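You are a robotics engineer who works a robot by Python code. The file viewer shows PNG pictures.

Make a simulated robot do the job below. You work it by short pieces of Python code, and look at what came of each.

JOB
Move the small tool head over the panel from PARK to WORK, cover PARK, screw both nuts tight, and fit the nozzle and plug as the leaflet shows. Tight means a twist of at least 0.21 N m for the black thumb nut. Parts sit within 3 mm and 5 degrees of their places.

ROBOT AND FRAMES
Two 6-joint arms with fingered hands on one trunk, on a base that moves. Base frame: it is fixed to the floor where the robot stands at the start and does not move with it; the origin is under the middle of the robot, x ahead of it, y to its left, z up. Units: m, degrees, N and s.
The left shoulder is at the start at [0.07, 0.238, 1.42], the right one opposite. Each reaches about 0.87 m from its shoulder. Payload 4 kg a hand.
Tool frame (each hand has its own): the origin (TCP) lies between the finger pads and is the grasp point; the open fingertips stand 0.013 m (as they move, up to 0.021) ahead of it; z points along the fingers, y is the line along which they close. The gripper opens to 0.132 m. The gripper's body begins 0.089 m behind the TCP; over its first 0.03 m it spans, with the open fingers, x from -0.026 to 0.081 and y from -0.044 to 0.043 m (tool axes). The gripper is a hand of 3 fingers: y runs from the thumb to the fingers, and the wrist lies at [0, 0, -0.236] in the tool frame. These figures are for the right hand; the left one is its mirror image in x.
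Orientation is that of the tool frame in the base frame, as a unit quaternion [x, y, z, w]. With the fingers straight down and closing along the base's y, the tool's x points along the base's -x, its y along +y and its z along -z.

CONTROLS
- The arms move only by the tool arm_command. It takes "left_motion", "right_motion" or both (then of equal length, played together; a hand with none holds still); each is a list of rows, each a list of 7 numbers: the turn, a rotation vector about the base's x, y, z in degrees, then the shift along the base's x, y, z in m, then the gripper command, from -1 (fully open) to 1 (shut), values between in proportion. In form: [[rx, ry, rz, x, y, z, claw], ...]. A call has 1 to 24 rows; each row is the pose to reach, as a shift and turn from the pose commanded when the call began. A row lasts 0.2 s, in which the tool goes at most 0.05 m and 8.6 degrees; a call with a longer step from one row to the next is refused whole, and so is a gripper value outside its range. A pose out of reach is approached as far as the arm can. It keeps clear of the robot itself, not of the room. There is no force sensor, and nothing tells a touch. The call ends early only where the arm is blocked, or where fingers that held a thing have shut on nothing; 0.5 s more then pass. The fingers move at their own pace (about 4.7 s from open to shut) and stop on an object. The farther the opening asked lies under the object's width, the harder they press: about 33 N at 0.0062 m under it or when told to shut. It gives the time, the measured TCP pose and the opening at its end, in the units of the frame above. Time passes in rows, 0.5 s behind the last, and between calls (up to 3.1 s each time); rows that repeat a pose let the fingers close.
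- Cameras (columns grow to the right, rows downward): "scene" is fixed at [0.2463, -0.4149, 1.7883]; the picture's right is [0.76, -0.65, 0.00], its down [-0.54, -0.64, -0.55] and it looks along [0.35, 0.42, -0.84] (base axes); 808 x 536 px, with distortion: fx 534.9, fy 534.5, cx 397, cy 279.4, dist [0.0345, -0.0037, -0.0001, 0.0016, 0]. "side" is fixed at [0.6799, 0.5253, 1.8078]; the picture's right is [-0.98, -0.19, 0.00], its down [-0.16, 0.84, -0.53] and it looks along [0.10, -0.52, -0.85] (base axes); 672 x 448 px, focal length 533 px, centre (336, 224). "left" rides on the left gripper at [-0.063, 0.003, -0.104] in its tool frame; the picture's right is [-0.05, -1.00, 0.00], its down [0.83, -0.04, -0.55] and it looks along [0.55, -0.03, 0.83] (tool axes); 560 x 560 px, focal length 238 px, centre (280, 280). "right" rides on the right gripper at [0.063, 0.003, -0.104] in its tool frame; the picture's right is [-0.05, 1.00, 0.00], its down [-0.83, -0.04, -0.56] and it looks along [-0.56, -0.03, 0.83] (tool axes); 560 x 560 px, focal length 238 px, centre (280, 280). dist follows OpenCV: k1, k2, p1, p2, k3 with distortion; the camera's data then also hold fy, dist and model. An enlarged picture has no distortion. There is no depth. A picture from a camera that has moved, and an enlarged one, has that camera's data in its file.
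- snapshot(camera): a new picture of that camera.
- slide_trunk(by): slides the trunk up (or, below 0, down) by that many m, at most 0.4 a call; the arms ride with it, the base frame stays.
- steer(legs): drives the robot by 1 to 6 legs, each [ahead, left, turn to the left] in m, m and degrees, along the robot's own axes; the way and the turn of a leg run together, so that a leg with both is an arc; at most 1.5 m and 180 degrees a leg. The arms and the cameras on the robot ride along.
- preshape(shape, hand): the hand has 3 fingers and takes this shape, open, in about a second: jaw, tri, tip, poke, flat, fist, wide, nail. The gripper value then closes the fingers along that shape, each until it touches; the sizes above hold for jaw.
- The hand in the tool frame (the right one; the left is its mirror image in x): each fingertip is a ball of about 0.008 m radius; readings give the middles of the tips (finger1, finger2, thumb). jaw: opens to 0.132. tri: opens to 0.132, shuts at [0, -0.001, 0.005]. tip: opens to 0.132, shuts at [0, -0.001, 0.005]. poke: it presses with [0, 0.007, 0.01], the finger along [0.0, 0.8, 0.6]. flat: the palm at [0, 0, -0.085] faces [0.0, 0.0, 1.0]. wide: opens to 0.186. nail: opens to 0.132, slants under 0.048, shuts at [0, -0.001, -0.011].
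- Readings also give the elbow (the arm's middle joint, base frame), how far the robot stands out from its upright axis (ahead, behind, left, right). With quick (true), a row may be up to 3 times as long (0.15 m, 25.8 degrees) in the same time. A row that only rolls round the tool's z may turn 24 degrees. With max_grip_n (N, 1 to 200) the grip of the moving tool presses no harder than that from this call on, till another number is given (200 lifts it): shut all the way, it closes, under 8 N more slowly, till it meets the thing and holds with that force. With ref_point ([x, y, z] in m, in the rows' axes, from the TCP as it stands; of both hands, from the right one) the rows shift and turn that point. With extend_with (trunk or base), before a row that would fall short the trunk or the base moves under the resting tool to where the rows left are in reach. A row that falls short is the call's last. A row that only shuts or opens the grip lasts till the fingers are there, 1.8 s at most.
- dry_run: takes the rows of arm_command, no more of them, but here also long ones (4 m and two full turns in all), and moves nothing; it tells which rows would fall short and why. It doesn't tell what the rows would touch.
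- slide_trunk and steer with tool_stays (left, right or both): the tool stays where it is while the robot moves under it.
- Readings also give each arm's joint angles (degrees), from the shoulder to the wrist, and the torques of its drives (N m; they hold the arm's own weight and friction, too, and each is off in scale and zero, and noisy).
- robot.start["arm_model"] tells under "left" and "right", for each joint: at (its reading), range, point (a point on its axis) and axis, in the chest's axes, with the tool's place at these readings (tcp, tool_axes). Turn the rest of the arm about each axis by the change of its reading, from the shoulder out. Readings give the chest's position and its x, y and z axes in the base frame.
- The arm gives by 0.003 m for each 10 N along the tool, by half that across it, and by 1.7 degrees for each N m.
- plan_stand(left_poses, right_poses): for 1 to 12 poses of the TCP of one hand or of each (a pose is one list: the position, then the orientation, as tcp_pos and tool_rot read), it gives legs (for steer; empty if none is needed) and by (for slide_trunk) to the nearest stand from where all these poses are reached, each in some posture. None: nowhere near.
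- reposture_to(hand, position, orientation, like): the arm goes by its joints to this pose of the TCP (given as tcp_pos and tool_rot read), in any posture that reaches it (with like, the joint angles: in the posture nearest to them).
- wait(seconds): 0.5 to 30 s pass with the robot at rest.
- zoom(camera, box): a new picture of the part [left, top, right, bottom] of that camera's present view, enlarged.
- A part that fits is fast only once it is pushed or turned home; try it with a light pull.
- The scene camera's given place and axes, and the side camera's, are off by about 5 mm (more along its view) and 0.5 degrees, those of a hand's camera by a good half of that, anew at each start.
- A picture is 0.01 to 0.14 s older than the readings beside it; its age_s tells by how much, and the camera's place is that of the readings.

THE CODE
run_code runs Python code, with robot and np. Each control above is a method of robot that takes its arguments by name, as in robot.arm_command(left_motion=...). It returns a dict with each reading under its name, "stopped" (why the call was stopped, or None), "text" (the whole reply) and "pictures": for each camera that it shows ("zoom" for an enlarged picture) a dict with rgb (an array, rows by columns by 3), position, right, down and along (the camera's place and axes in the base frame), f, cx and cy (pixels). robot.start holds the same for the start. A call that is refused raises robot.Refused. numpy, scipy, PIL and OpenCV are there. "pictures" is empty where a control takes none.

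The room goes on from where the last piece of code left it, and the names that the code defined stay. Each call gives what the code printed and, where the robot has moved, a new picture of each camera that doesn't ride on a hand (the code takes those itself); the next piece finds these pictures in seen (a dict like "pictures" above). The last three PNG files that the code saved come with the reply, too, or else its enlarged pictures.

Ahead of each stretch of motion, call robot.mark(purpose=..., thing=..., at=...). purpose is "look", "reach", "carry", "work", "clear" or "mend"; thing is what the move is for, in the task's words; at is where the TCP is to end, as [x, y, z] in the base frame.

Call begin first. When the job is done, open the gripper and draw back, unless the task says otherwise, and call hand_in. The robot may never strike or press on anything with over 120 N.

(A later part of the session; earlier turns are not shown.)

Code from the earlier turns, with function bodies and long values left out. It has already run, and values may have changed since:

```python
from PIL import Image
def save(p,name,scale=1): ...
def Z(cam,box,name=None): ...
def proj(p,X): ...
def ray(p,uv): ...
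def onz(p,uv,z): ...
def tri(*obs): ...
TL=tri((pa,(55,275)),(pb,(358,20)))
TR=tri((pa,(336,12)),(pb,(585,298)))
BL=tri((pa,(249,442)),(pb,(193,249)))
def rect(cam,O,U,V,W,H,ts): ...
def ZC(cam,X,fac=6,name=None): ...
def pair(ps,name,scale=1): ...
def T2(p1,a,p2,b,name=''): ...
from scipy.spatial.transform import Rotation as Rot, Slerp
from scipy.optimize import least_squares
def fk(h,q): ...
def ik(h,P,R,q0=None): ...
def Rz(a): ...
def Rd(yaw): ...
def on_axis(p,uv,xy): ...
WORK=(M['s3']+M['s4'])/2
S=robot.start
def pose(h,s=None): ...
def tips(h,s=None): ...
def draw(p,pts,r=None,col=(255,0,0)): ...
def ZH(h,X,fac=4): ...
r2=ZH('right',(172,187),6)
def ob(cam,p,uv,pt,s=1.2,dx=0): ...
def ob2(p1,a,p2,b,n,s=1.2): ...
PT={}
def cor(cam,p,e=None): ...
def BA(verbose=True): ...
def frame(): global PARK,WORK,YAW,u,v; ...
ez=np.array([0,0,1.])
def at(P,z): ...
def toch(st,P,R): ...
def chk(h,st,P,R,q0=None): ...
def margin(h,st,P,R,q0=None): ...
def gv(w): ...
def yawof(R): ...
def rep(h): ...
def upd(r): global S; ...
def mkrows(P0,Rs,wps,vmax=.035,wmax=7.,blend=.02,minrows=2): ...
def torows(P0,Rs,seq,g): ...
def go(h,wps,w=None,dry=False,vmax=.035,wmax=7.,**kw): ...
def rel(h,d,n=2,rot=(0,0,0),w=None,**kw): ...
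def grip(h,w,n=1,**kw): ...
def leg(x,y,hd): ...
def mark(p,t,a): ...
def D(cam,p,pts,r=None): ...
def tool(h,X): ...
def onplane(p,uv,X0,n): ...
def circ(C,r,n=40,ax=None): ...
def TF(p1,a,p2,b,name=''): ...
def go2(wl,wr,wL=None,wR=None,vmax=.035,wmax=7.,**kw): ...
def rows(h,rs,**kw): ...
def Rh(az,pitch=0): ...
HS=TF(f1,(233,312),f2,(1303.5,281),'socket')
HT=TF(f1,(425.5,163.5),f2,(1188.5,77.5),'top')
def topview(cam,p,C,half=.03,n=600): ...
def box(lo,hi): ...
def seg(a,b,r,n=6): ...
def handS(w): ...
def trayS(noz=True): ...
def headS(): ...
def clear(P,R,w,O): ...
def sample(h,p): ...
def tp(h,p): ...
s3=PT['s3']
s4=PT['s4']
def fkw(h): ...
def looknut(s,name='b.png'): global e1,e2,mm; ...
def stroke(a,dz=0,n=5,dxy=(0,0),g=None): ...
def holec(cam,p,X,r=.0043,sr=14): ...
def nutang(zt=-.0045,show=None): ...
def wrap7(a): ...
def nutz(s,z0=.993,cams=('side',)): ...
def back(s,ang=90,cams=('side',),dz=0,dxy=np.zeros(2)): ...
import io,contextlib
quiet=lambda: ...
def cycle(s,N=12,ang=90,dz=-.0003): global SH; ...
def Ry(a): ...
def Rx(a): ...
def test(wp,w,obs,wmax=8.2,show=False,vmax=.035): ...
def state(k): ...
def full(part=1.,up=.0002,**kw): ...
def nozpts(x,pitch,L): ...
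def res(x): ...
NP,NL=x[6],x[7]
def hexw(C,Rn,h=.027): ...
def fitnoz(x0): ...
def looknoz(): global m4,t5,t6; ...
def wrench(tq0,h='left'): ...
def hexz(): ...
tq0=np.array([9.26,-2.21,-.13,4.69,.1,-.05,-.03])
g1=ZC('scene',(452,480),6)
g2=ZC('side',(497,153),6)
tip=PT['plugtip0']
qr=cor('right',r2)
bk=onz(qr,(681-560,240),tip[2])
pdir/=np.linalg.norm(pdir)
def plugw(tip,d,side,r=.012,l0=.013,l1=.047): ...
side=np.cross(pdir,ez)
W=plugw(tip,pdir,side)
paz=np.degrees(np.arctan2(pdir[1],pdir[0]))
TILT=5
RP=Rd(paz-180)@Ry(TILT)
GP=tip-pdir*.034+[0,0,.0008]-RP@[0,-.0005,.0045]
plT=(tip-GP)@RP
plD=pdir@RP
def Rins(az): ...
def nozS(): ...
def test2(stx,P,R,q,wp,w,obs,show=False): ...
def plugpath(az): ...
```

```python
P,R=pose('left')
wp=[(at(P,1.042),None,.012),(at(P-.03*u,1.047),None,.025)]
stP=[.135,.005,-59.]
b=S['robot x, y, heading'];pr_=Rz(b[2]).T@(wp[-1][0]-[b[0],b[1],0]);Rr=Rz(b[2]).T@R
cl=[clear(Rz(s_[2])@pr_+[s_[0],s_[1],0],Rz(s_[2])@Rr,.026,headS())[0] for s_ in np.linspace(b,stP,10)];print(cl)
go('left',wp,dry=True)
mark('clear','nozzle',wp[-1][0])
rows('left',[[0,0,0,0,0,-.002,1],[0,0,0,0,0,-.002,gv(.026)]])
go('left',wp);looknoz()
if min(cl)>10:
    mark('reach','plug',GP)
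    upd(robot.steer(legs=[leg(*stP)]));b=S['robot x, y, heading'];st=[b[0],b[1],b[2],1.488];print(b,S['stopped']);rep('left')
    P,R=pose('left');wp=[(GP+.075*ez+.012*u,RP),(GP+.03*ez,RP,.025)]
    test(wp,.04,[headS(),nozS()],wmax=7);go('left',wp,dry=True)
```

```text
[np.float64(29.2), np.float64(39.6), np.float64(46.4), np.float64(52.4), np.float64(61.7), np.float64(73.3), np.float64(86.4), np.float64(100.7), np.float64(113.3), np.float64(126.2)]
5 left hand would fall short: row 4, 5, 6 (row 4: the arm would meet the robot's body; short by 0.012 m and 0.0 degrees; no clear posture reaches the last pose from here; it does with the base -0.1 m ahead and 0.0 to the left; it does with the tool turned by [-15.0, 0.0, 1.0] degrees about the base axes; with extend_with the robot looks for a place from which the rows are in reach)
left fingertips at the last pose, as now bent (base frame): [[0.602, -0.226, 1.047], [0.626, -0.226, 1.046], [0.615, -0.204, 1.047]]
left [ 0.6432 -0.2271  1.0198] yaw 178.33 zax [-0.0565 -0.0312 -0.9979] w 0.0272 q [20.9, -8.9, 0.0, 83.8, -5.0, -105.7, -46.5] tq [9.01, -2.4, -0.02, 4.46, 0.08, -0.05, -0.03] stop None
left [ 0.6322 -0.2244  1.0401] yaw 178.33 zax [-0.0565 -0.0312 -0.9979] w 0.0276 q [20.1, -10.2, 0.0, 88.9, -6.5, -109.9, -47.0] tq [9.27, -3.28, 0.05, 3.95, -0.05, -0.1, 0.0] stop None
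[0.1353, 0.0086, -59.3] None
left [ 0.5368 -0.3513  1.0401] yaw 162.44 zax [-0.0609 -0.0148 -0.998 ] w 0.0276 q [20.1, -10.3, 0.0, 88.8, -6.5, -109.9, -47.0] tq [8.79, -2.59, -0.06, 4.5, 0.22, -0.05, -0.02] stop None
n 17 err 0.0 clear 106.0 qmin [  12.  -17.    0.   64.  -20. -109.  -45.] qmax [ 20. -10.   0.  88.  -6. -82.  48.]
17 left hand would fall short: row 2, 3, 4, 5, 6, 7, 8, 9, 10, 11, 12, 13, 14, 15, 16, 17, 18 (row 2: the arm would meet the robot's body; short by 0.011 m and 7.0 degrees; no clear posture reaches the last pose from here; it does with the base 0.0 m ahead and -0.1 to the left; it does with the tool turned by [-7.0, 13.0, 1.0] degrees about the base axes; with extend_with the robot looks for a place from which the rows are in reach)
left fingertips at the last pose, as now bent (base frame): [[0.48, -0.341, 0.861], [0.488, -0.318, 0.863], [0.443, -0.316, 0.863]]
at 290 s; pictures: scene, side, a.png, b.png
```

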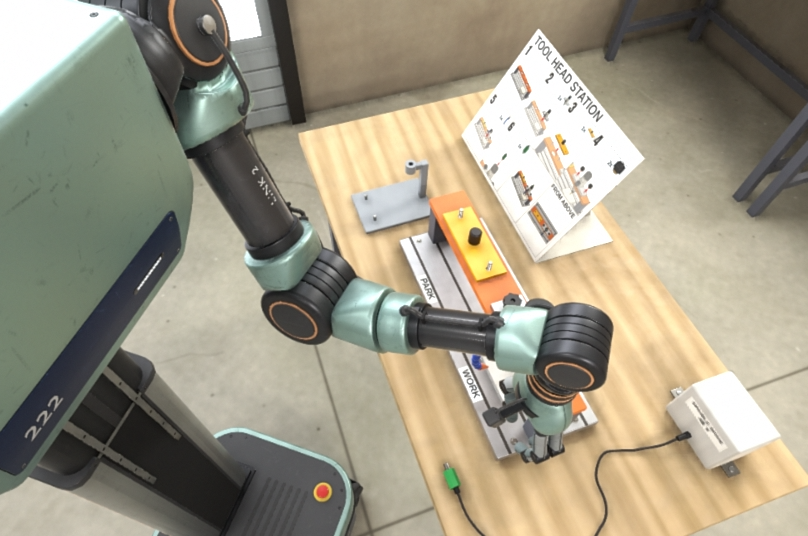

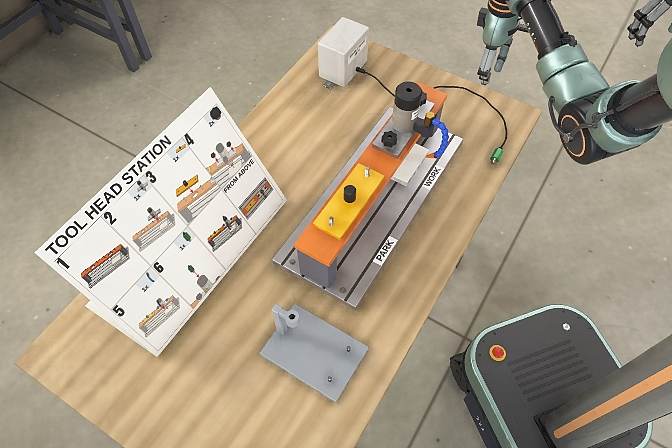

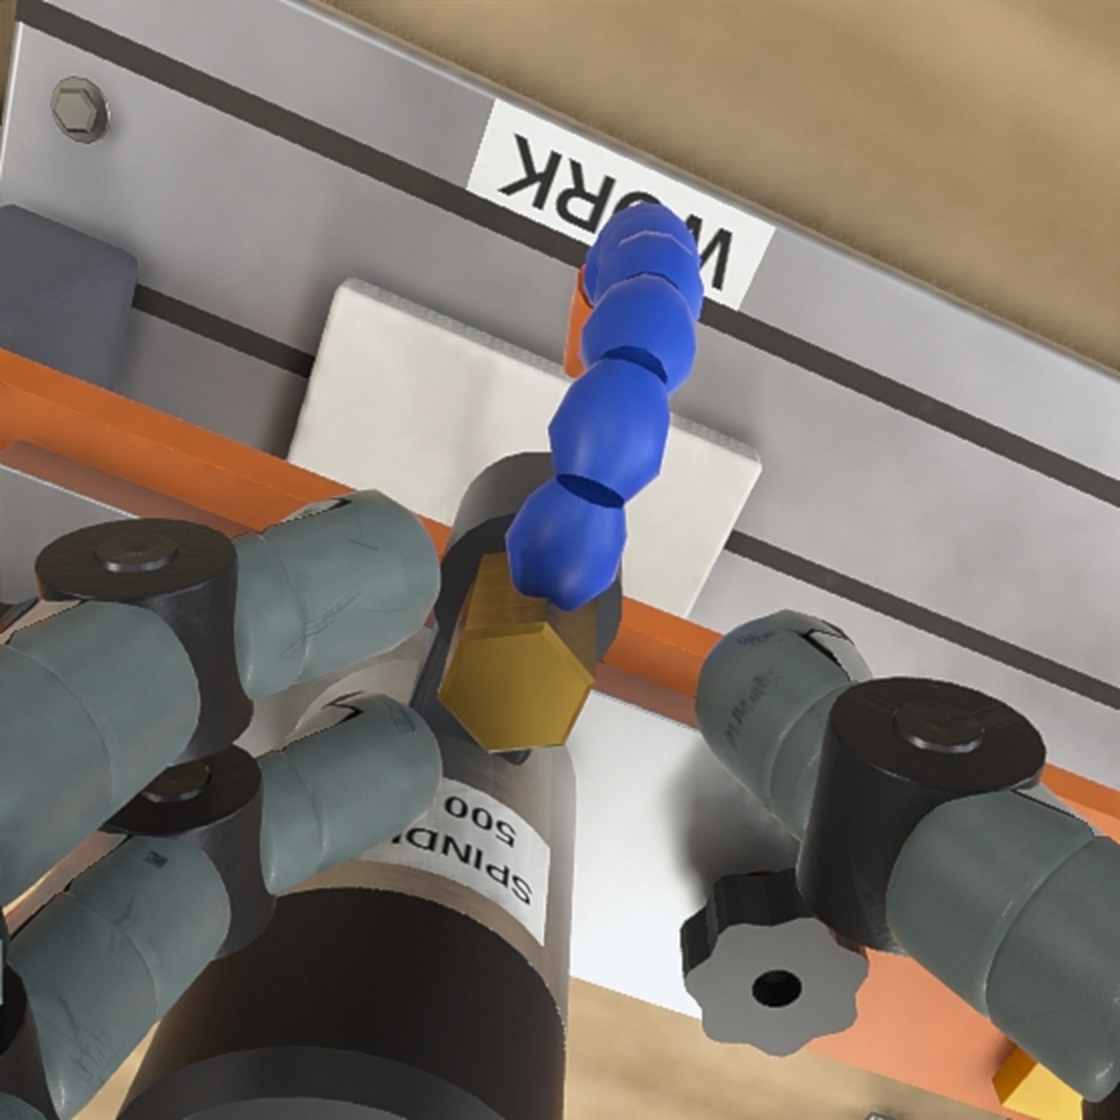

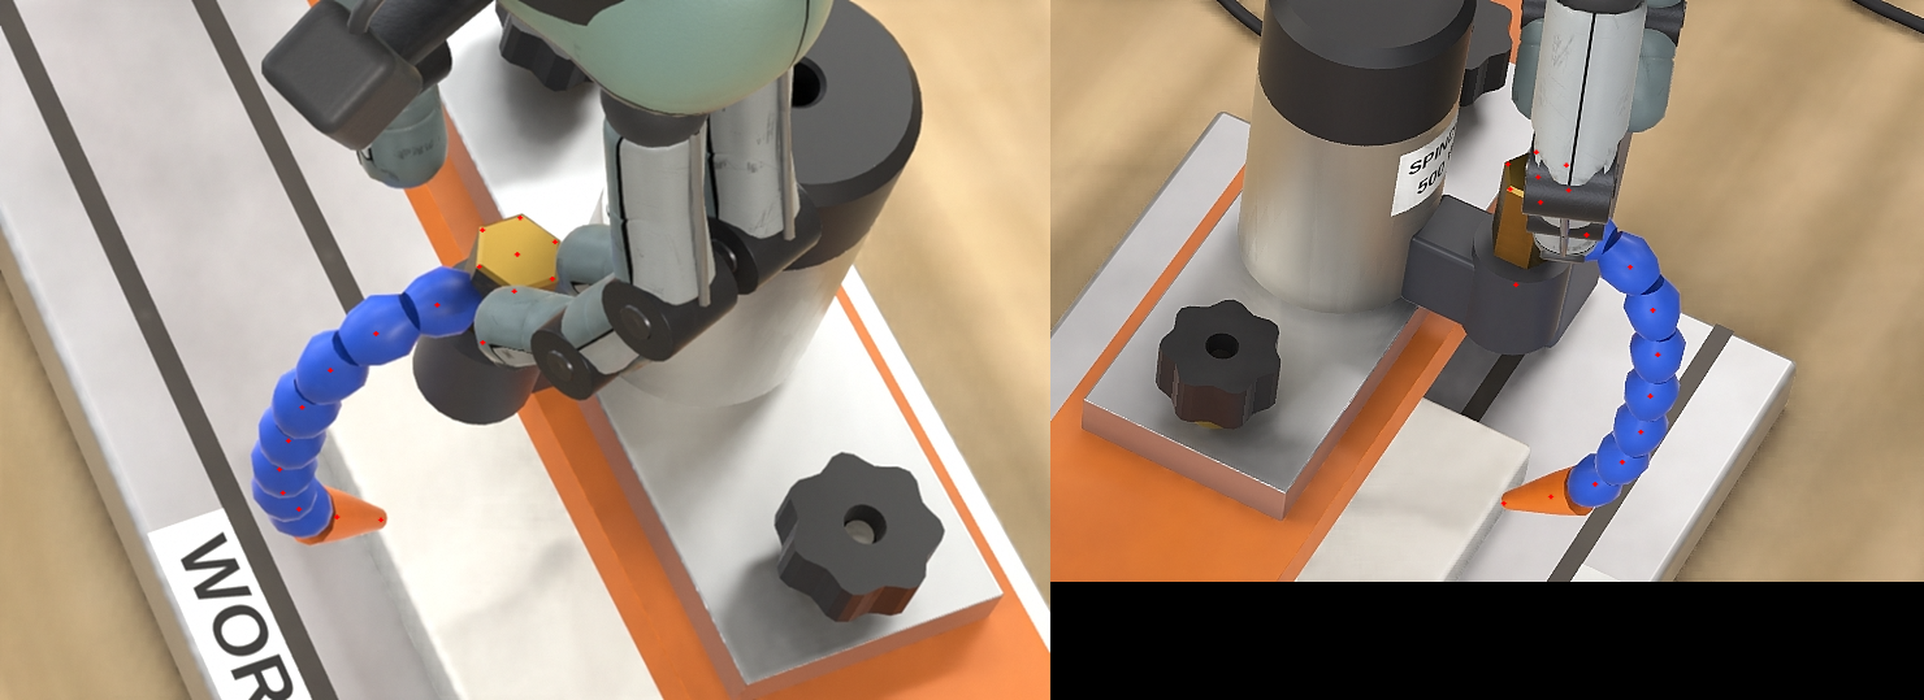

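```python
def virt(stx,wp):
    Rv=Rz(st[2]-stx[2]);out=[]
    for w in wp: out.append((Rv@(w[0]-[stx[0],stx[1],0])+[st[0],st[1],0],None if w[1] is None else Rv@w[1])+tuple(w[2:]))
    return out
for stx in [[.135,.009,-68,1.488],[.125,.009,-70,1.488],[.115,.0,-70,1.488]]:
  for az in(-112,-125):
    print('---',stx,az)
    q,e=chk('left',stx,GP,RP,[10,-15,0,70,-15,-80,30]);print(q.round(),e)
    test2(stx,GP,RP,q,plugpath(az),.02,[nozS()])
    go('left',virt(stx,[(GP+.06*ez+.012*u,RP),(GP,RP)]+plugpath(az)+[(plugpath(az)[-1][0]-.03*ez,None)]),dry=True)
t6=ZC('side',at(HS,.985),6);Wt,_=nozpts(np.r_[HS+.026*ez,0,0,0],NP,NL);save(D('side',t6,Wt),'a.png',1.6)
```

```text
--- [0.135, 0.009, -68, 1.488] -112
[  9.  -8.   0.  66. -12. -79.  53.] 5.432906824565049e-10
n 20 err 0.0 clear 68.6 qmin [-28.  -9.   0.  68. -12. -87. -33.] qmax [  9.  55.   0. 111. 164. -31.  53.] end [-22.  53.   0.  74. 162. -61. -33.] step 25.0
36 left hand would fall short: row 2, 3, 4, 5, 6, 7, 8, 9, 10 (row 2: the arm would meet the robot's body; short by 0.021 m and 13.0 degrees; another posture of the arm reaches the last pose; with extend_with the robot looks for a place from which the rows are in reach)
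left fingertips at the last pose, as now bent (base frame): [[0.742, -0.167, 1.085], [0.743, -0.165, 1.061], [0.701, -0.155, 1.073]]
--- [0.135, 0.009, -68, 1.488] -125
[  9.  -8.   0.  66. -12. -79.  53.] 5.432906824565049e-10
n 20 err 0.0 clear 64.3 qmin [-19.  -9.   0.  59. -12. -88. -25.] qmax [  9.  51.   0. 106. 146. -47.  53.] end [ -7.  49.   0.  59. 145. -81. -25.] step 16.0
36 left hand would fall short: row 2, 3, 4, 5, 6, 7, 8, 9, 10 (row 2: the arm would meet the robot's body; short by 0.021 m and 13.0 degrees; another posture of the arm reaches the last pose; with extend_with the robot looks for a place from which the rows are in reach)
left fingertips at the last pose, as now bent (base frame): [[0.74, -0.171, 1.085], [0.741, -0.17, 1.061], [0.703, -0.15, 1.073]]
--- [0.125, 0.009, -70, 1.488] -112
[  8.  -5.   0.  67.  -9. -80.  54.] 3.0893369975159132e-09
n 20 err 0.0103 clear 68.6 qmin [-32.  -6.   0.  69.  -9. -88. -34.] qmax [  8.  59.   0. 111. 164. -28.  54.] end [-22.  54.   0.  69. 164. -65. -34.] step 28.0
36 left hand would fall short: row 2, 16, 17 (row 2: the arm would meet the robot's body; short by 0.009 m and 5.0 degrees; another posture of the arm reaches the last pose; with extend_with the robot looks for a place from which the rows are in reach)
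left fingertips at the last pose, as now bent (base frame): [[0.758, -0.144, 1.085], [0.758, -0.142, 1.061], [0.716, -0.133, 1.073]]
--- [0.125, 0.009, -70, 1.488] -125
[  8.  -5.   0.  67.  -9. -80.  54.] 3.0893369975159132e-09
n 20 err 0.0 clear 64.3 qmin [-22.  -6.   0.  56.  -9. -88. -27.] qmax [  8.  55.   0. 106. 151. -44.  54.] end [ -8.  51.   0.  56. 148. -83. -27.] step 18.0
37 left hand would fall short: row 2 (row 2: the arm would meet the robot's body; short by 0.011 m and 6.0 degrees; another posture of the arm reaches the last pose; with extend_with the robot looks for a place from which the rows are in reach)
left fingertips at the last pose, as now bent (base frame): [[0.756, -0.148, 1.085], [0.757, -0.146, 1.061], [0.718, -0.129, 1.073]]
--- [0.115, 0.0, -70, 1.488] -112
[  7.  -4.   0.  69.  -7. -80.  53.] 5.047756447571319e-09
n 20 err 0.0124 clear 68.6 qmin [-34.  -4.   0.  66.  -7. -88. -34.] qmax [  7.  61.   0. 111. 164. -26.  55.] end [-21.  54.   0.  66. 164. -67. -34.] step 28.0
36 left hand would fall short: row 16, 17 (row 16: joint 4 at its end (1 is at the shoulder); short by 0.018 m and 3.0 degrees; another posture of the arm reaches the last pose; with extend_with the robot looks for a place from which the rows are in reach)
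left fingertips at the last pose, as now bent (base frame): [[0.766, -0.133, 1.085], [0.766, -0.131, 1.061], [0.724, -0.123, 1.073]]
--- [0.115, 0.0, -70, 1.488] -125
[  7.  -4.   0.  69.  -7. -80.  53.] 5.047756447571319e-09
n 20 err 0.0 clear 64.3 qmin [-24.  -4.   0.  53.  -7. -88. -28.] qmax [  7.  56.   0. 106. 152. -43.  53.] end [ -7.  51.   0.  53. 148. -85. -28.] step 18.0
37 every row is in reach
left fingertips at the last pose, as now bent (base frame): [[0.764, -0.138, 1.085], [0.765, -0.136, 1.061], [0.726, -0.118, 1.073]]
at 290 s; pictures: scene, side, a.png
```

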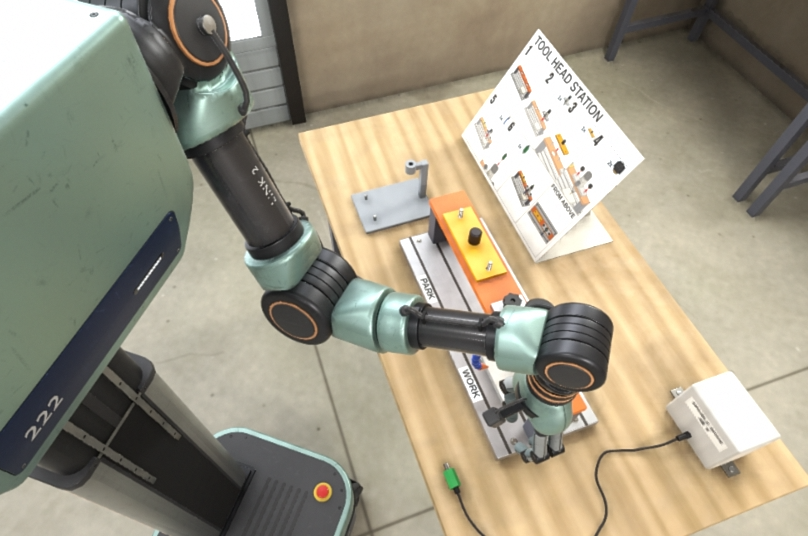

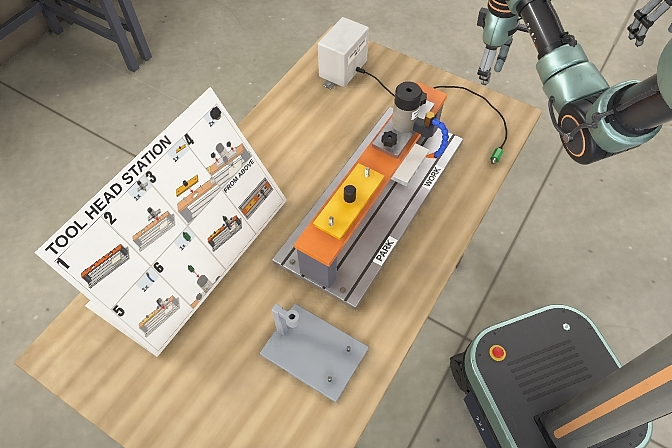

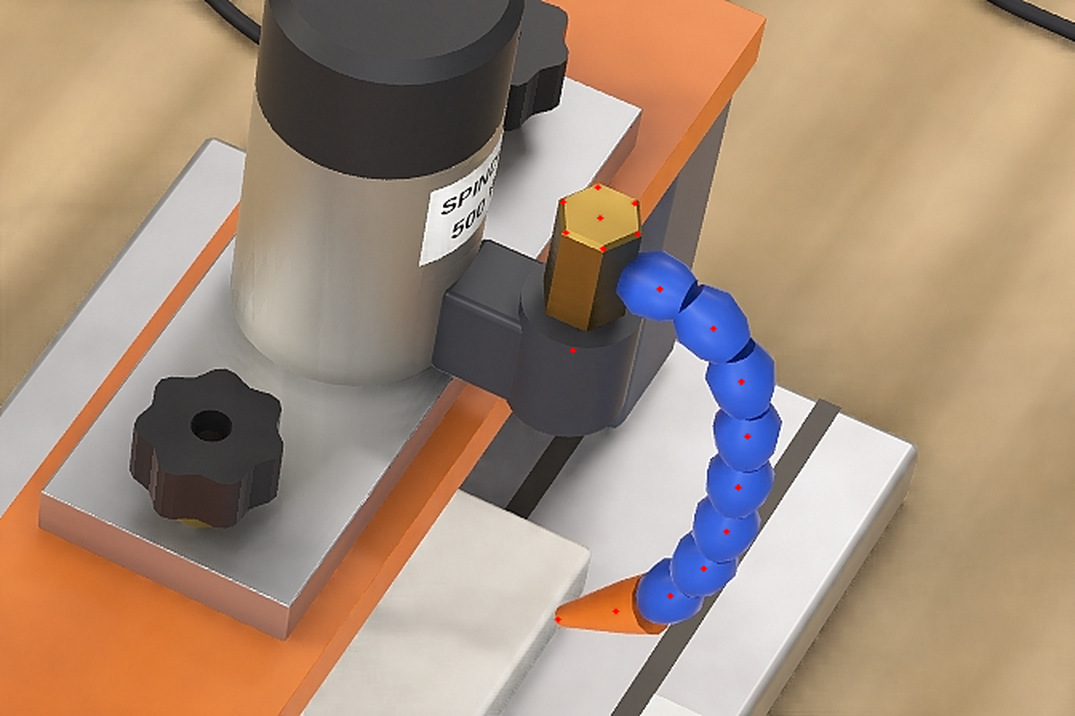

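```python
res_=[]
for x_ in[.08,.10,.12,.14]:
  for y_ in[.02,.05,.08]:
    for h_ in[-60,-63,-66,-69]:
        stx=[x_,y_,h_,1.488];q,e=chk('left',stx,GP,RP,[10,-10,0,60,-15,-80,50]);qb,eb=chk('left',stx,GP+.07*ez,RP,q)
        RI=Rins(-111);q2_,e2_=chk('left',stx,HT-RI@plT,RI,[-7,40,0,70,136,-61,-18])
        m=min(qb[1]+2.3+.4*qb[0],(q[3]-20)/4,(164-q2_[4])/4,(q2_[3]-20)/4)-1000*(e+e2_)
        res_.append((round(m,1),stx,q.round(),q2_.round()))
res_.sort(key=lambda r:-r[0])
for r in res_[:8]: print(r)
for r in res_[:3]: go('left',virt(r[1],[(GP+.06*ez+.015*u,RP),(GP,RP)]+plugpath(-111)+[(plugpath(-111)[-1][0]-.03*ez,None)]),dry=True)
Oo=TL[0];Uu=TR[0]-Oo;Vv=BL[0]-Oo
Image.fromarray(rect('side',Oo+Uu*.26+Vv*.53,Uu*.25,Vv*.45,1000,1238,6)).save('a.png')
```

```text
(np.float64(4.3), [0.08, 0.08, -69, 1.488], array([ 29.,  -3.,   0.,  37.,  -6., -71.,  54.]), array([  2.,  45.,   0.,  53., 144., -69., -24.]))
(np.float64(4.3), [0.1, 0.08, -69, 1.488], array([ 27.,  -5.,   0.,  40.,  -8., -72.,  56.]), array([ -3.,  45.,   0.,  60., 146., -65., -24.]))
(np.float64(3.6), [0.08, 0.05, -69, 1.488], array([ 21.,  -3.,   0.,  50.,  -6., -75.,  53.]), array([ -4.,  48.,   0.,  55., 149., -70., -26.]))
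(np.float64(3.5), [0.08, 0.05, -66, 1.488], array([ 24.,  -5.,   0.,  45.,  -8., -74.,  52.]), array([  2.,  44.,   0.,  54., 142., -71., -23.]))
(np.float64(2.7), [0.1, 0.05, -69, 1.488], array([ 19.,  -5.,   0.,  52.,  -8., -76.,  54.]), array([ -9.,  48.,   0.,  62., 152., -65., -27.]))
(np.float64(2.4), [0.1, 0.08, -66, 1.488], array([ 32.,  -8.,   0.,  32., -10., -69.,  56.]), array([  3.,  41.,   0.,  58., 139., -67., -21.]))
(np.float64(2.2), [0.08, 0.02, -66, 1.488], array([ 17.,  -4.,   0.,  56.,  -8., -77.,  50.]), array([ -4.,  47.,   0.,  56., 147., -71., -25.]))
(np.float64(2.2), [0.08, 0.02, -69, 1.488], array([ 14.,  -2.,   0.,  60.,  -5., -78.,  52.]), array([-10.,  50.,   0.,  57., 155., -70., -29.]))
36 every row is in reach
left fingertips at the last pose, as now bent (base frame): [[0.811, -0.217, 1.085], [0.812, -0.215, 1.061], [0.77, -0.206, 1.073]]
36 every row is in reach
left fingertips at the last pose, as now bent (base frame): [[0.792, -0.22, 1.085], [0.792, -0.218, 1.061], [0.75, -0.21, 1.073]]
36 every row is in reach
left fingertips at the last pose, as now bent (base frame): [[0.806, -0.187, 1.085], [0.807, -0.185, 1.061], [0.765, -0.177, 1.073]]
at 290 s; pictures: scene, side, a.png
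```

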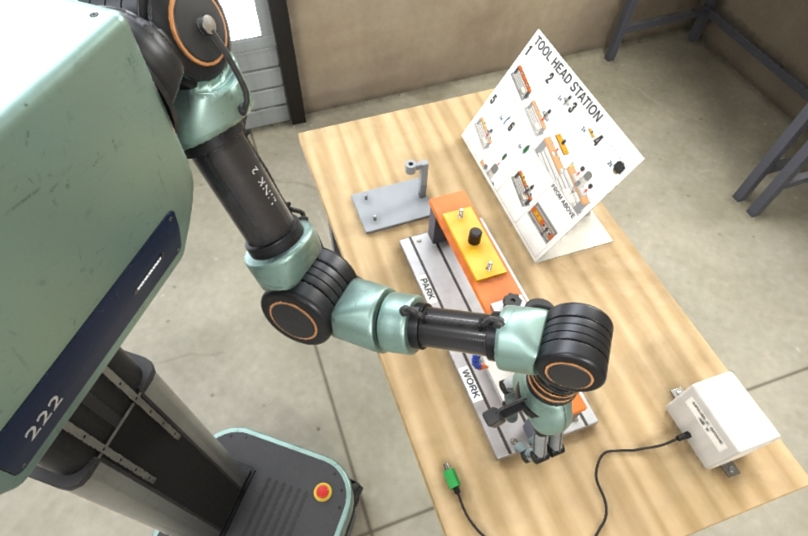

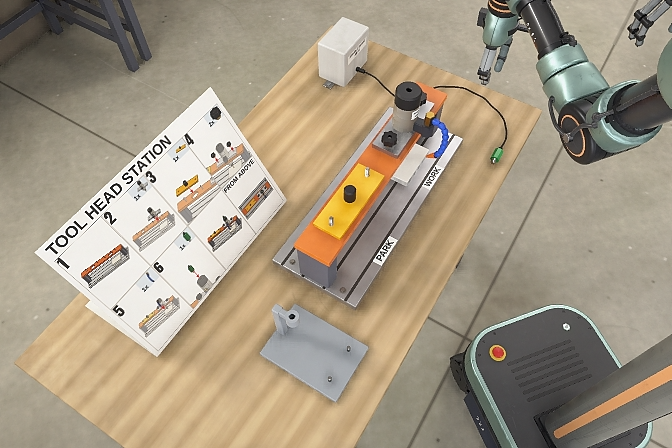

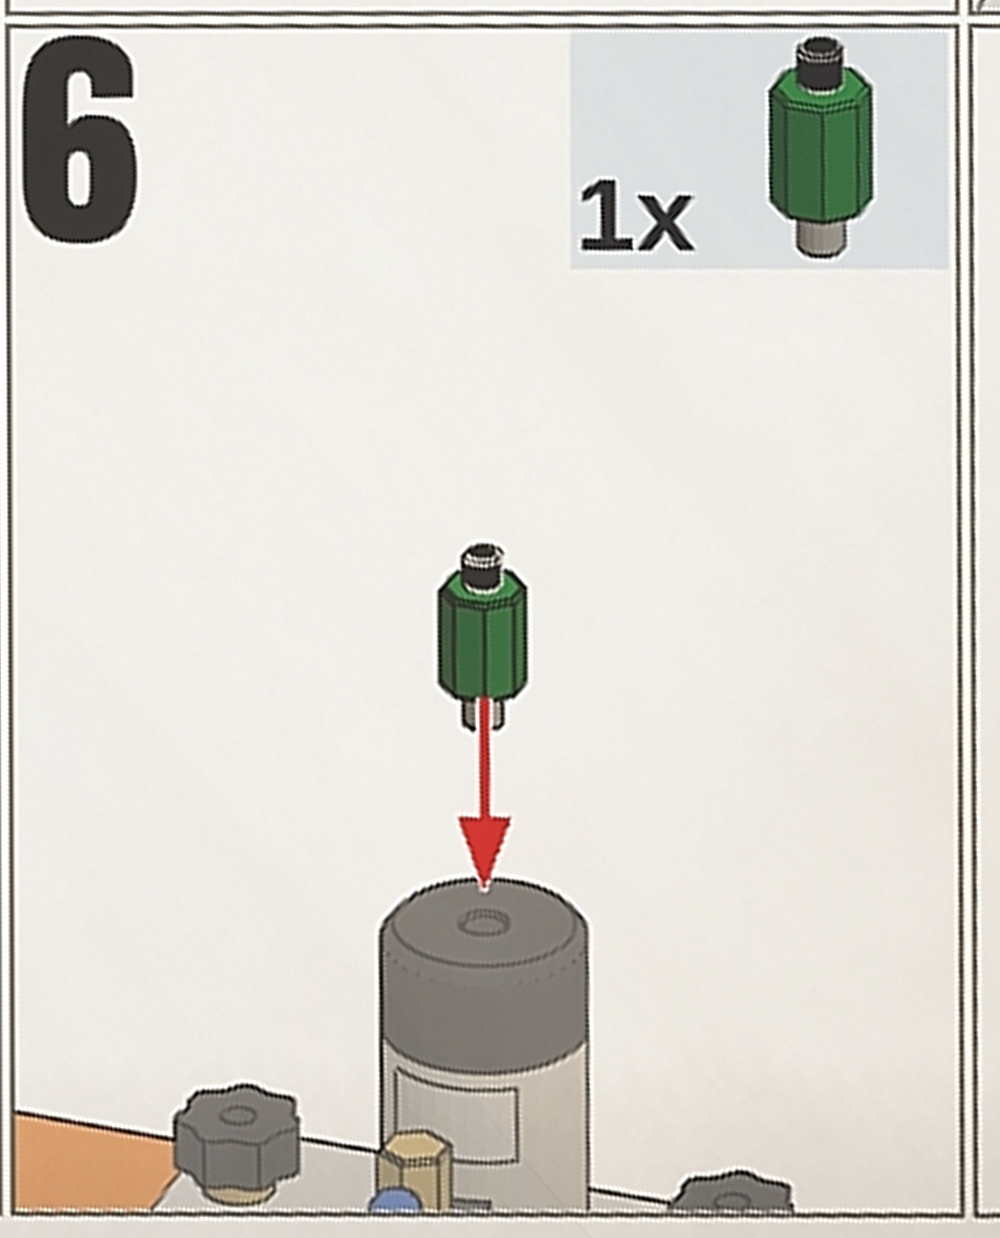

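```python
stP=[.095,.07,-69.]
mark('reach','plug',GP)
upd(robot.steer(legs=[leg(*stP)]));b=S['robot x, y, heading'];st=[b[0],b[1],b[2],1.488];print(b,S['stopped']);rep('left')
wp=[(GP+.07*ez+.005*u,RP),(GP+.03*ez,RP,.025)]
def dryok(wp):
    f=io.StringIO()
    with contextlib.redirect_stdout(f): go('left',wp,dry=True)
    print(f.getvalue()[:300]);return 'every row is in reach' in f.getvalue()
if dryok(wp+[(GP,RP)]+plugpath(-111)):
    go('left',wp,w=.036)
    W=plugw(tip,pdir,side,.0108,.013,.041)
    m1=ZH('left',tip-.03*pdir,2.5);sample('left',m1);save(D('left',m1,W),'a.png',2)
    g1=ZC('scene',(452,480),5);g2=ZC('side',(497,150),6);tl=tips('left');pair([D('scene',g1,tl,.008),D('side',g2,tl,.008)],'b.png',1.3)
```

```text
[0.0902, 0.0697, -69.1] None
left [ 0.4254 -0.3492  1.0406] yaw 152.73 zax [-0.0625 -0.0033 -0.998 ] w 0.0276 q [20.2, -10.3, 0.0, 88.6, -6.5, -109.8, -47.0] tq [9.14, -2.23, 0.05, 4.22, 0.19, 0.03, -0.01] stop None
36 every row is in reach
left fingertips at the last pose, as now bent (base frame): [[0.712, -0.258, 1.114], [0.713, -0.256, 1.09], [0.673, -0.241, 1.102]]

left [ 0.4669 -0.3253  0.8661] yaw -108.74 zax [ 0.0298  0.0853 -0.9959] w 0.0369 q [21.8, -5.0, 0.0, 54.8, -7.9, -80.8, 53.6] tq [8.93, -2.09, -0.1, 4.34, -0.07, -0.02, -0.06] stop None
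at 295 s; pictures: scene, side, a.png, b.png
```

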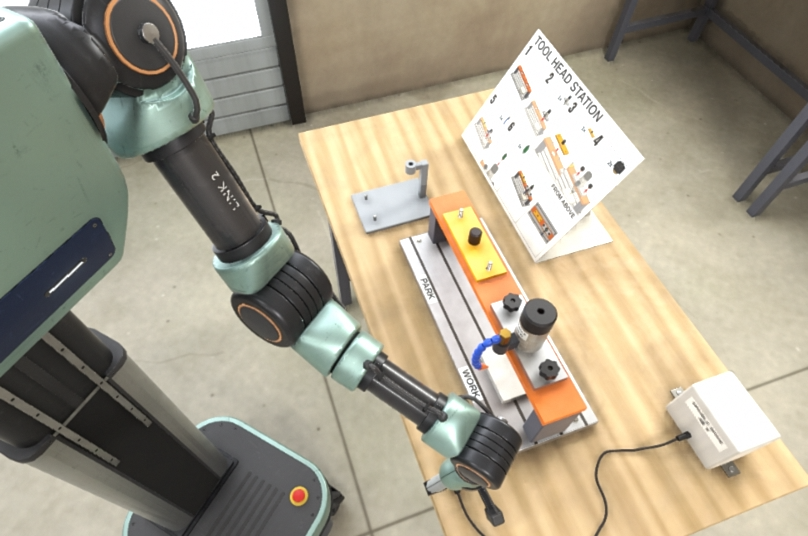

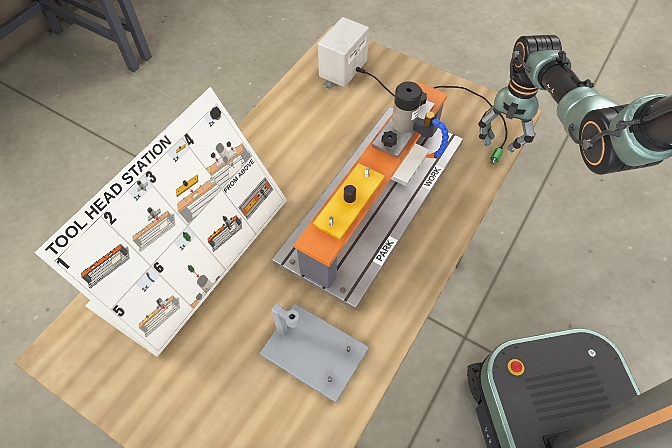

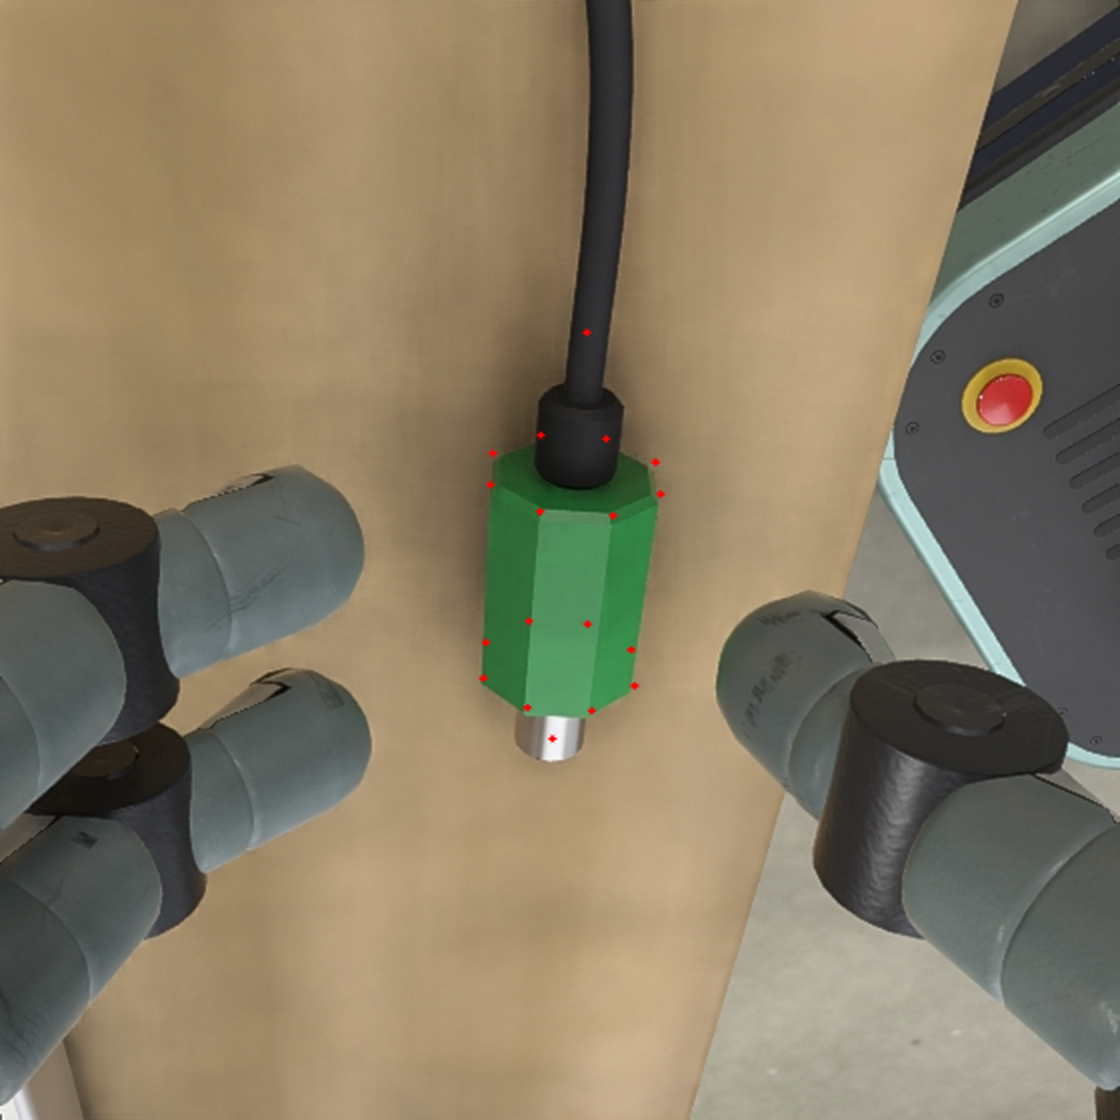

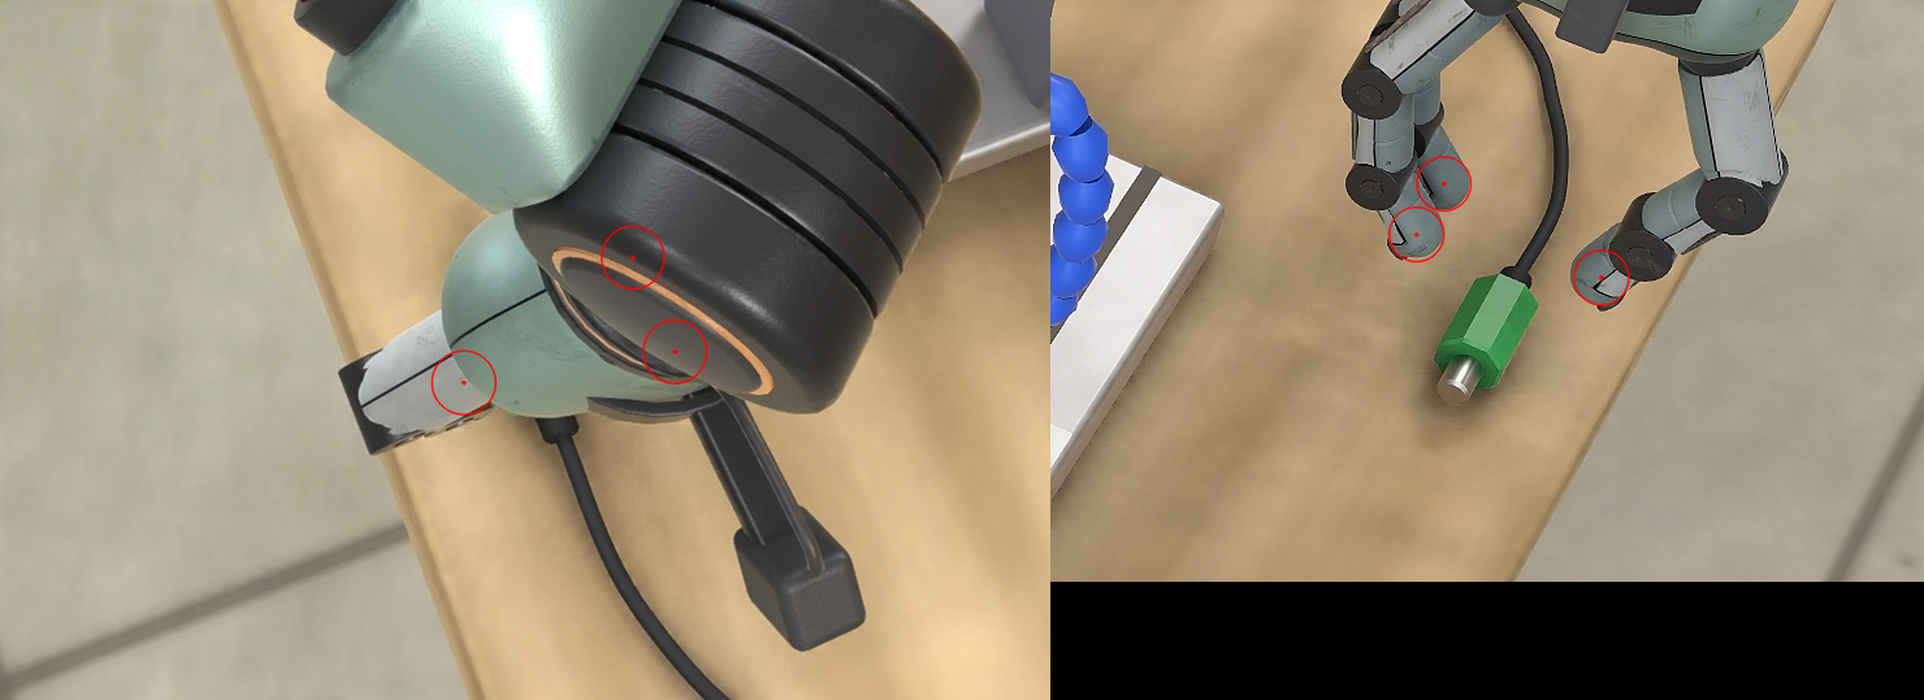

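```python
P,R=pose('left');qt=tp('left',m1);nz=ez@R;top=tool('left',tip+.01*ez)
a=onplane(qt,(574/2,522/2),top,nz);b_=onplane(qt,(560/2,712/2),top,nz);print(a,b_,np.linalg.norm(a-b_),np.degrees(np.arctan2((b_-a)[1],(b_-a)[0])),tool('left',tip+.01*ez-.027*pdir))
ctr=(a+b_)/2-.01*nz
want=(tip-.0275*pdir-GP)@RP;d=R@(ctr-want);print(want,d)
go('left',[(P+d*[1,1,.5],None,.012),(P+d,None,.01)],w=.032)
grip('left',0,1,max_grip_n=25)
m2=ZH('left',(280,262),3);sample('left',m2);save(m2,'a.png',2)
g2=ZC('side',(497,150),6);save(g2,'b.png',1.6)
```

```text
[-0.0065 -0.0035  0.0244] [ 0.0209 -0.0038  0.0269] 0.027488463751757012 -0.5094697324582932 [ 0.006  -0.0028  0.0255]
[ 0.0064 -0.0005  0.0059] [-0.0022  0.0034 -0.0296]
left [ 0.465  -0.3224  0.836 ] yaw -108.73 zax [ 0.027   0.0857 -0.996 ] w 0.0315 q [24.1, -4.8, 0.0, 45.6, -7.8, -74.0, 54.6] tq [9.54, -1.78, -0.04, 4.19, -0.07, 0.02, -0.02] stop None
left [ 0.4652 -0.3224  0.8361] yaw -108.82 zax [ 0.026   0.0874 -0.9958] w 0.0137 q [24.0, -4.7, 0.0, 45.7, -7.8, -74.0, 54.5] tq [9.66, -1.0, 0.01, 3.86, -0.08, -0.08, -0.04] stop None
[[-0.0124, 0.0137, 0.0041], [0.0112, 0.0132, 0.0058], [-0.0001, -0.015, 0.0027]]
at 298 s; pictures: scene, side, a.png, b.png
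```

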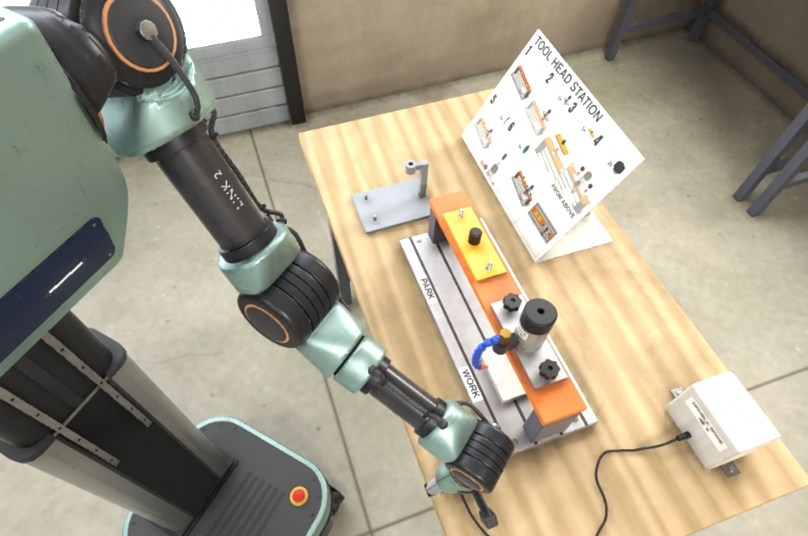

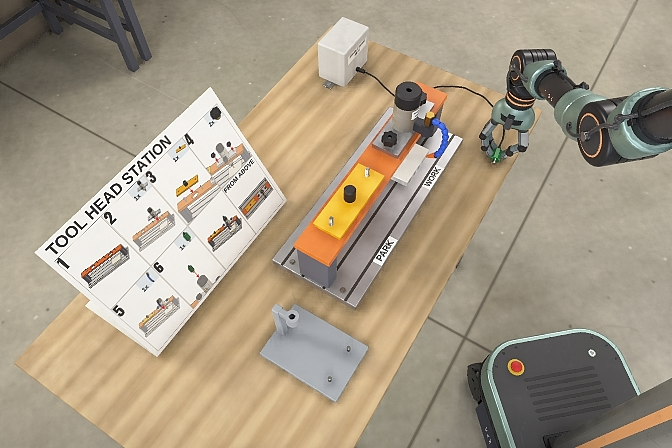

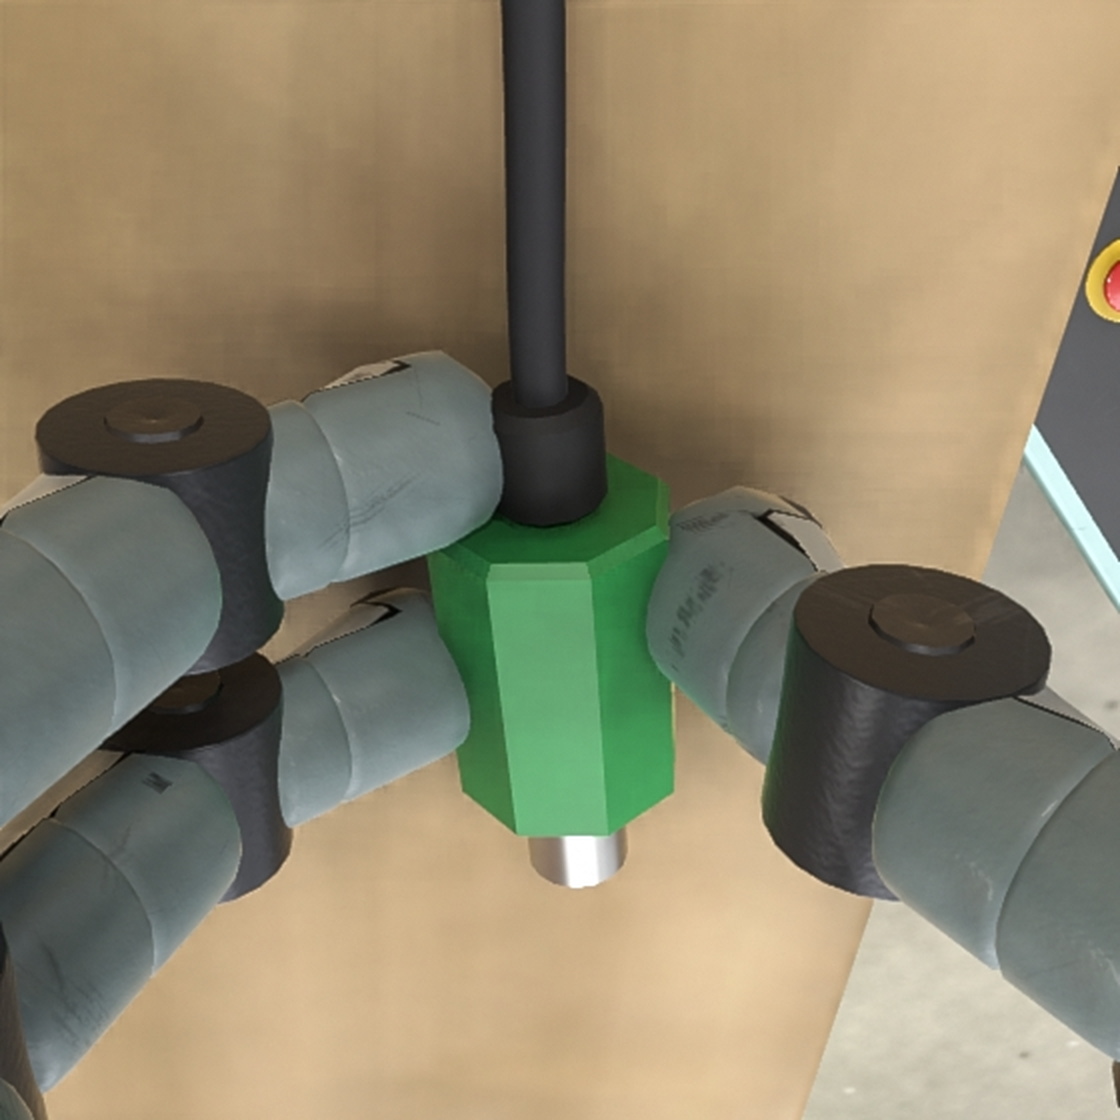

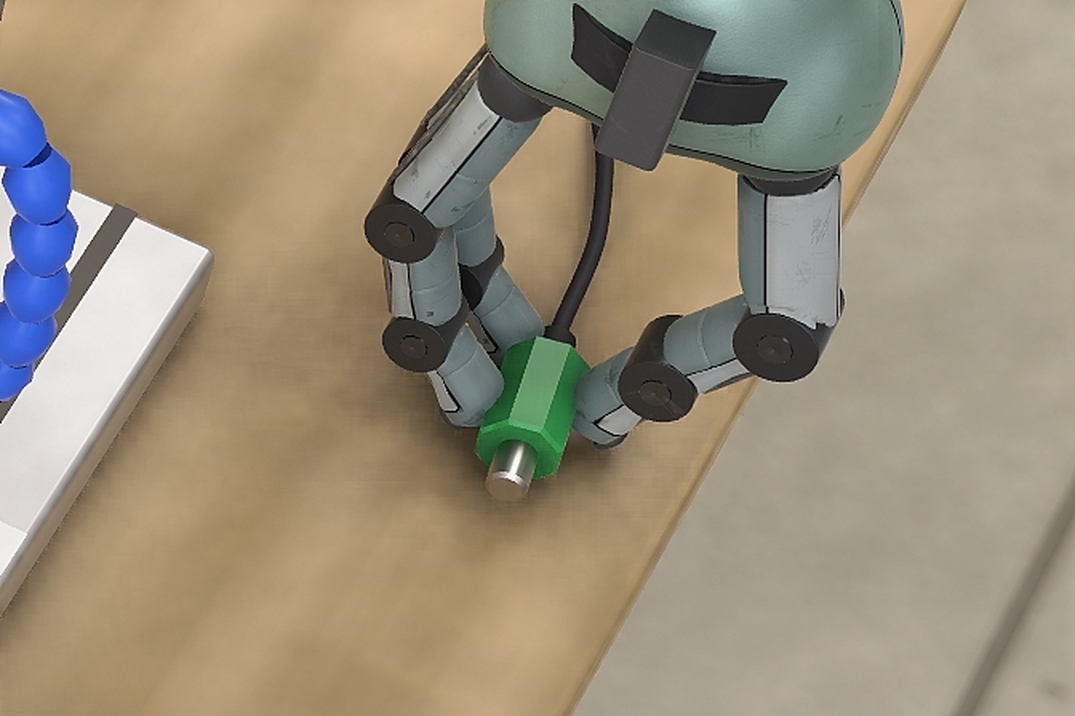

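```python
A8=np.radians(np.arange(8)*45+22.5)
PM=np.array([[-l,.0108*np.cos(a),-.0108*np.sin(a)] for l in(.013,.041) for a in A8]+[[0,0,0],[-.052,0,0]])  # plug axes: x to tip, y to the fingers, z along tool z
def plugT(x): return x[:3]+PM@Rot.from_rotvec(x[3:6]).as_matrix().T
def fitplug(p,oh,x0,fixed=()):
    qt=tp('left',p);P,R=pose('left')
    def res(x):
        W=plugT(x);r=[]
        for i,uv in oh.items(): r+=list((proj(qt,W[i])-np.array(uv)/2)/(.7 if i<16 else 1.5))
        for q,i,uv in fixed: r+=list((proj(q,P+x[6:9]+R@W[i])-np.array(uv))/1.)
        return np.r_[r,x[6:9]/.0012]
    s=least_squares(res,np.r_[x0[:6],0,0,0],x_scale=[.001]*3+[.01]*3+[.001]*3);x=s.x
    print(x[:3],np.degrees(x[3:6]),x[6:],s.fun.round(1));return x
xp=fitplug(m2,{9:(488,580),10:(592,579),11:(667,539),1:(517,834),2:(609,834),0:(463,791),3:(674,791),17:(543,395)},np.r_[plT,0,-.087,0],[(cor('side',g2),16,np.array((506,485))/1.6)])
def target(xp,h):
    Rp=Rot.from_rotvec(xp[3:6]).as_matrix();RI=Rh(YAW-90)@Rp.T;return HT+h*ez-RI@xp[:3],RI
AI,RI=target(xp,.008);P,R=pose('left');sl=Slerp([0,1],Rot.from_matrix([R,RI]));print(AI,RI)
H=handS(.0137);Cc=AI-.02*ez+H[:,:3]@RI.T;m=np.linalg.norm((Cc-HT)[:,:2],axis=1)<.03;print('finger clearance when seated',(Cc[m,2]-H[m,3]-HT[2]).min())
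wp=[(P+.04*ez,None,.02),(at(GP+.035*u,.98),sl(.35).as_matrix()),(at(WORK-.09*u-.1*v,1.09),sl(.8).as_matrix()),(AI+.013*ez-.02*v-.015*u,RI),(AI,RI,.015)]
ok=test(wp,.014,[nozS()],wmax=7)
if ok and dryok(wp+[(AI-.03*ez,None)]):
    mark('carry','plug',AI-.02*ez);go('left',wp)
    m3=ZH('left',(280,290),2.6);sample('left',m3);save(draw(tp('left',m3),plugT(xp)),'a.png',2)
    g1=ZC('scene',at(HT,1.08),6);g2=ZC('side',at(HT,1.08),6);T=[HT,HT+.008*ez];pair([D('scene',g1,T),D('side',g2,T)],'b.png',1.3)
```

```text
[ 0.0354 -0.0031  0.0078] [ 4.366  -4.1111 -6.7064] [-0.0001 -0.0017  0.0015] [-0.1  0.2 -0.   0.1  0.7 -0.9  0.5  0.2 -0.6  0.7 -0.2 -0.5 -0.   0.2 -0.8 -0.1 -0.1  0.6 -0.1 -1.4  1.2]
[ 0.6902 -0.2427  1.1062] [[ 0.1333  0.9516 -0.2769]
 [ 0.0307 -0.2832 -0.9586]
 [-0.9906  0.1193 -0.067 ]]
finger clearance when seated 0.00510883813792451
n 20 err 0.0 clear 70.9 qmin [-16.  -4.   0.  46.  -7. -84. -34.] qmax [ 24.  49.   0. 101. 156. -33.  54.]
21 every row is in reach
left fingertips at the last pose, as now bent (base frame): [[0.7, -0.25, 1.09], [0.704, -0.252, 1.066], [0.675, -0.241, 1.075]]

left [ 0.6907 -0.2412  1.1074] yaw -106.13 zax [-0.2697 -0.9609 -0.0634] w 0.0137 q [-11.4, 48.2, 0.0, 68.4, 156.8, -56.5, -35.0] tq [3.38, 16.17, -0.01, 2.72, 1.12, -0.29, -0.03] stop None
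at 303 s; pictures: scene, side, a.png, b.png
```

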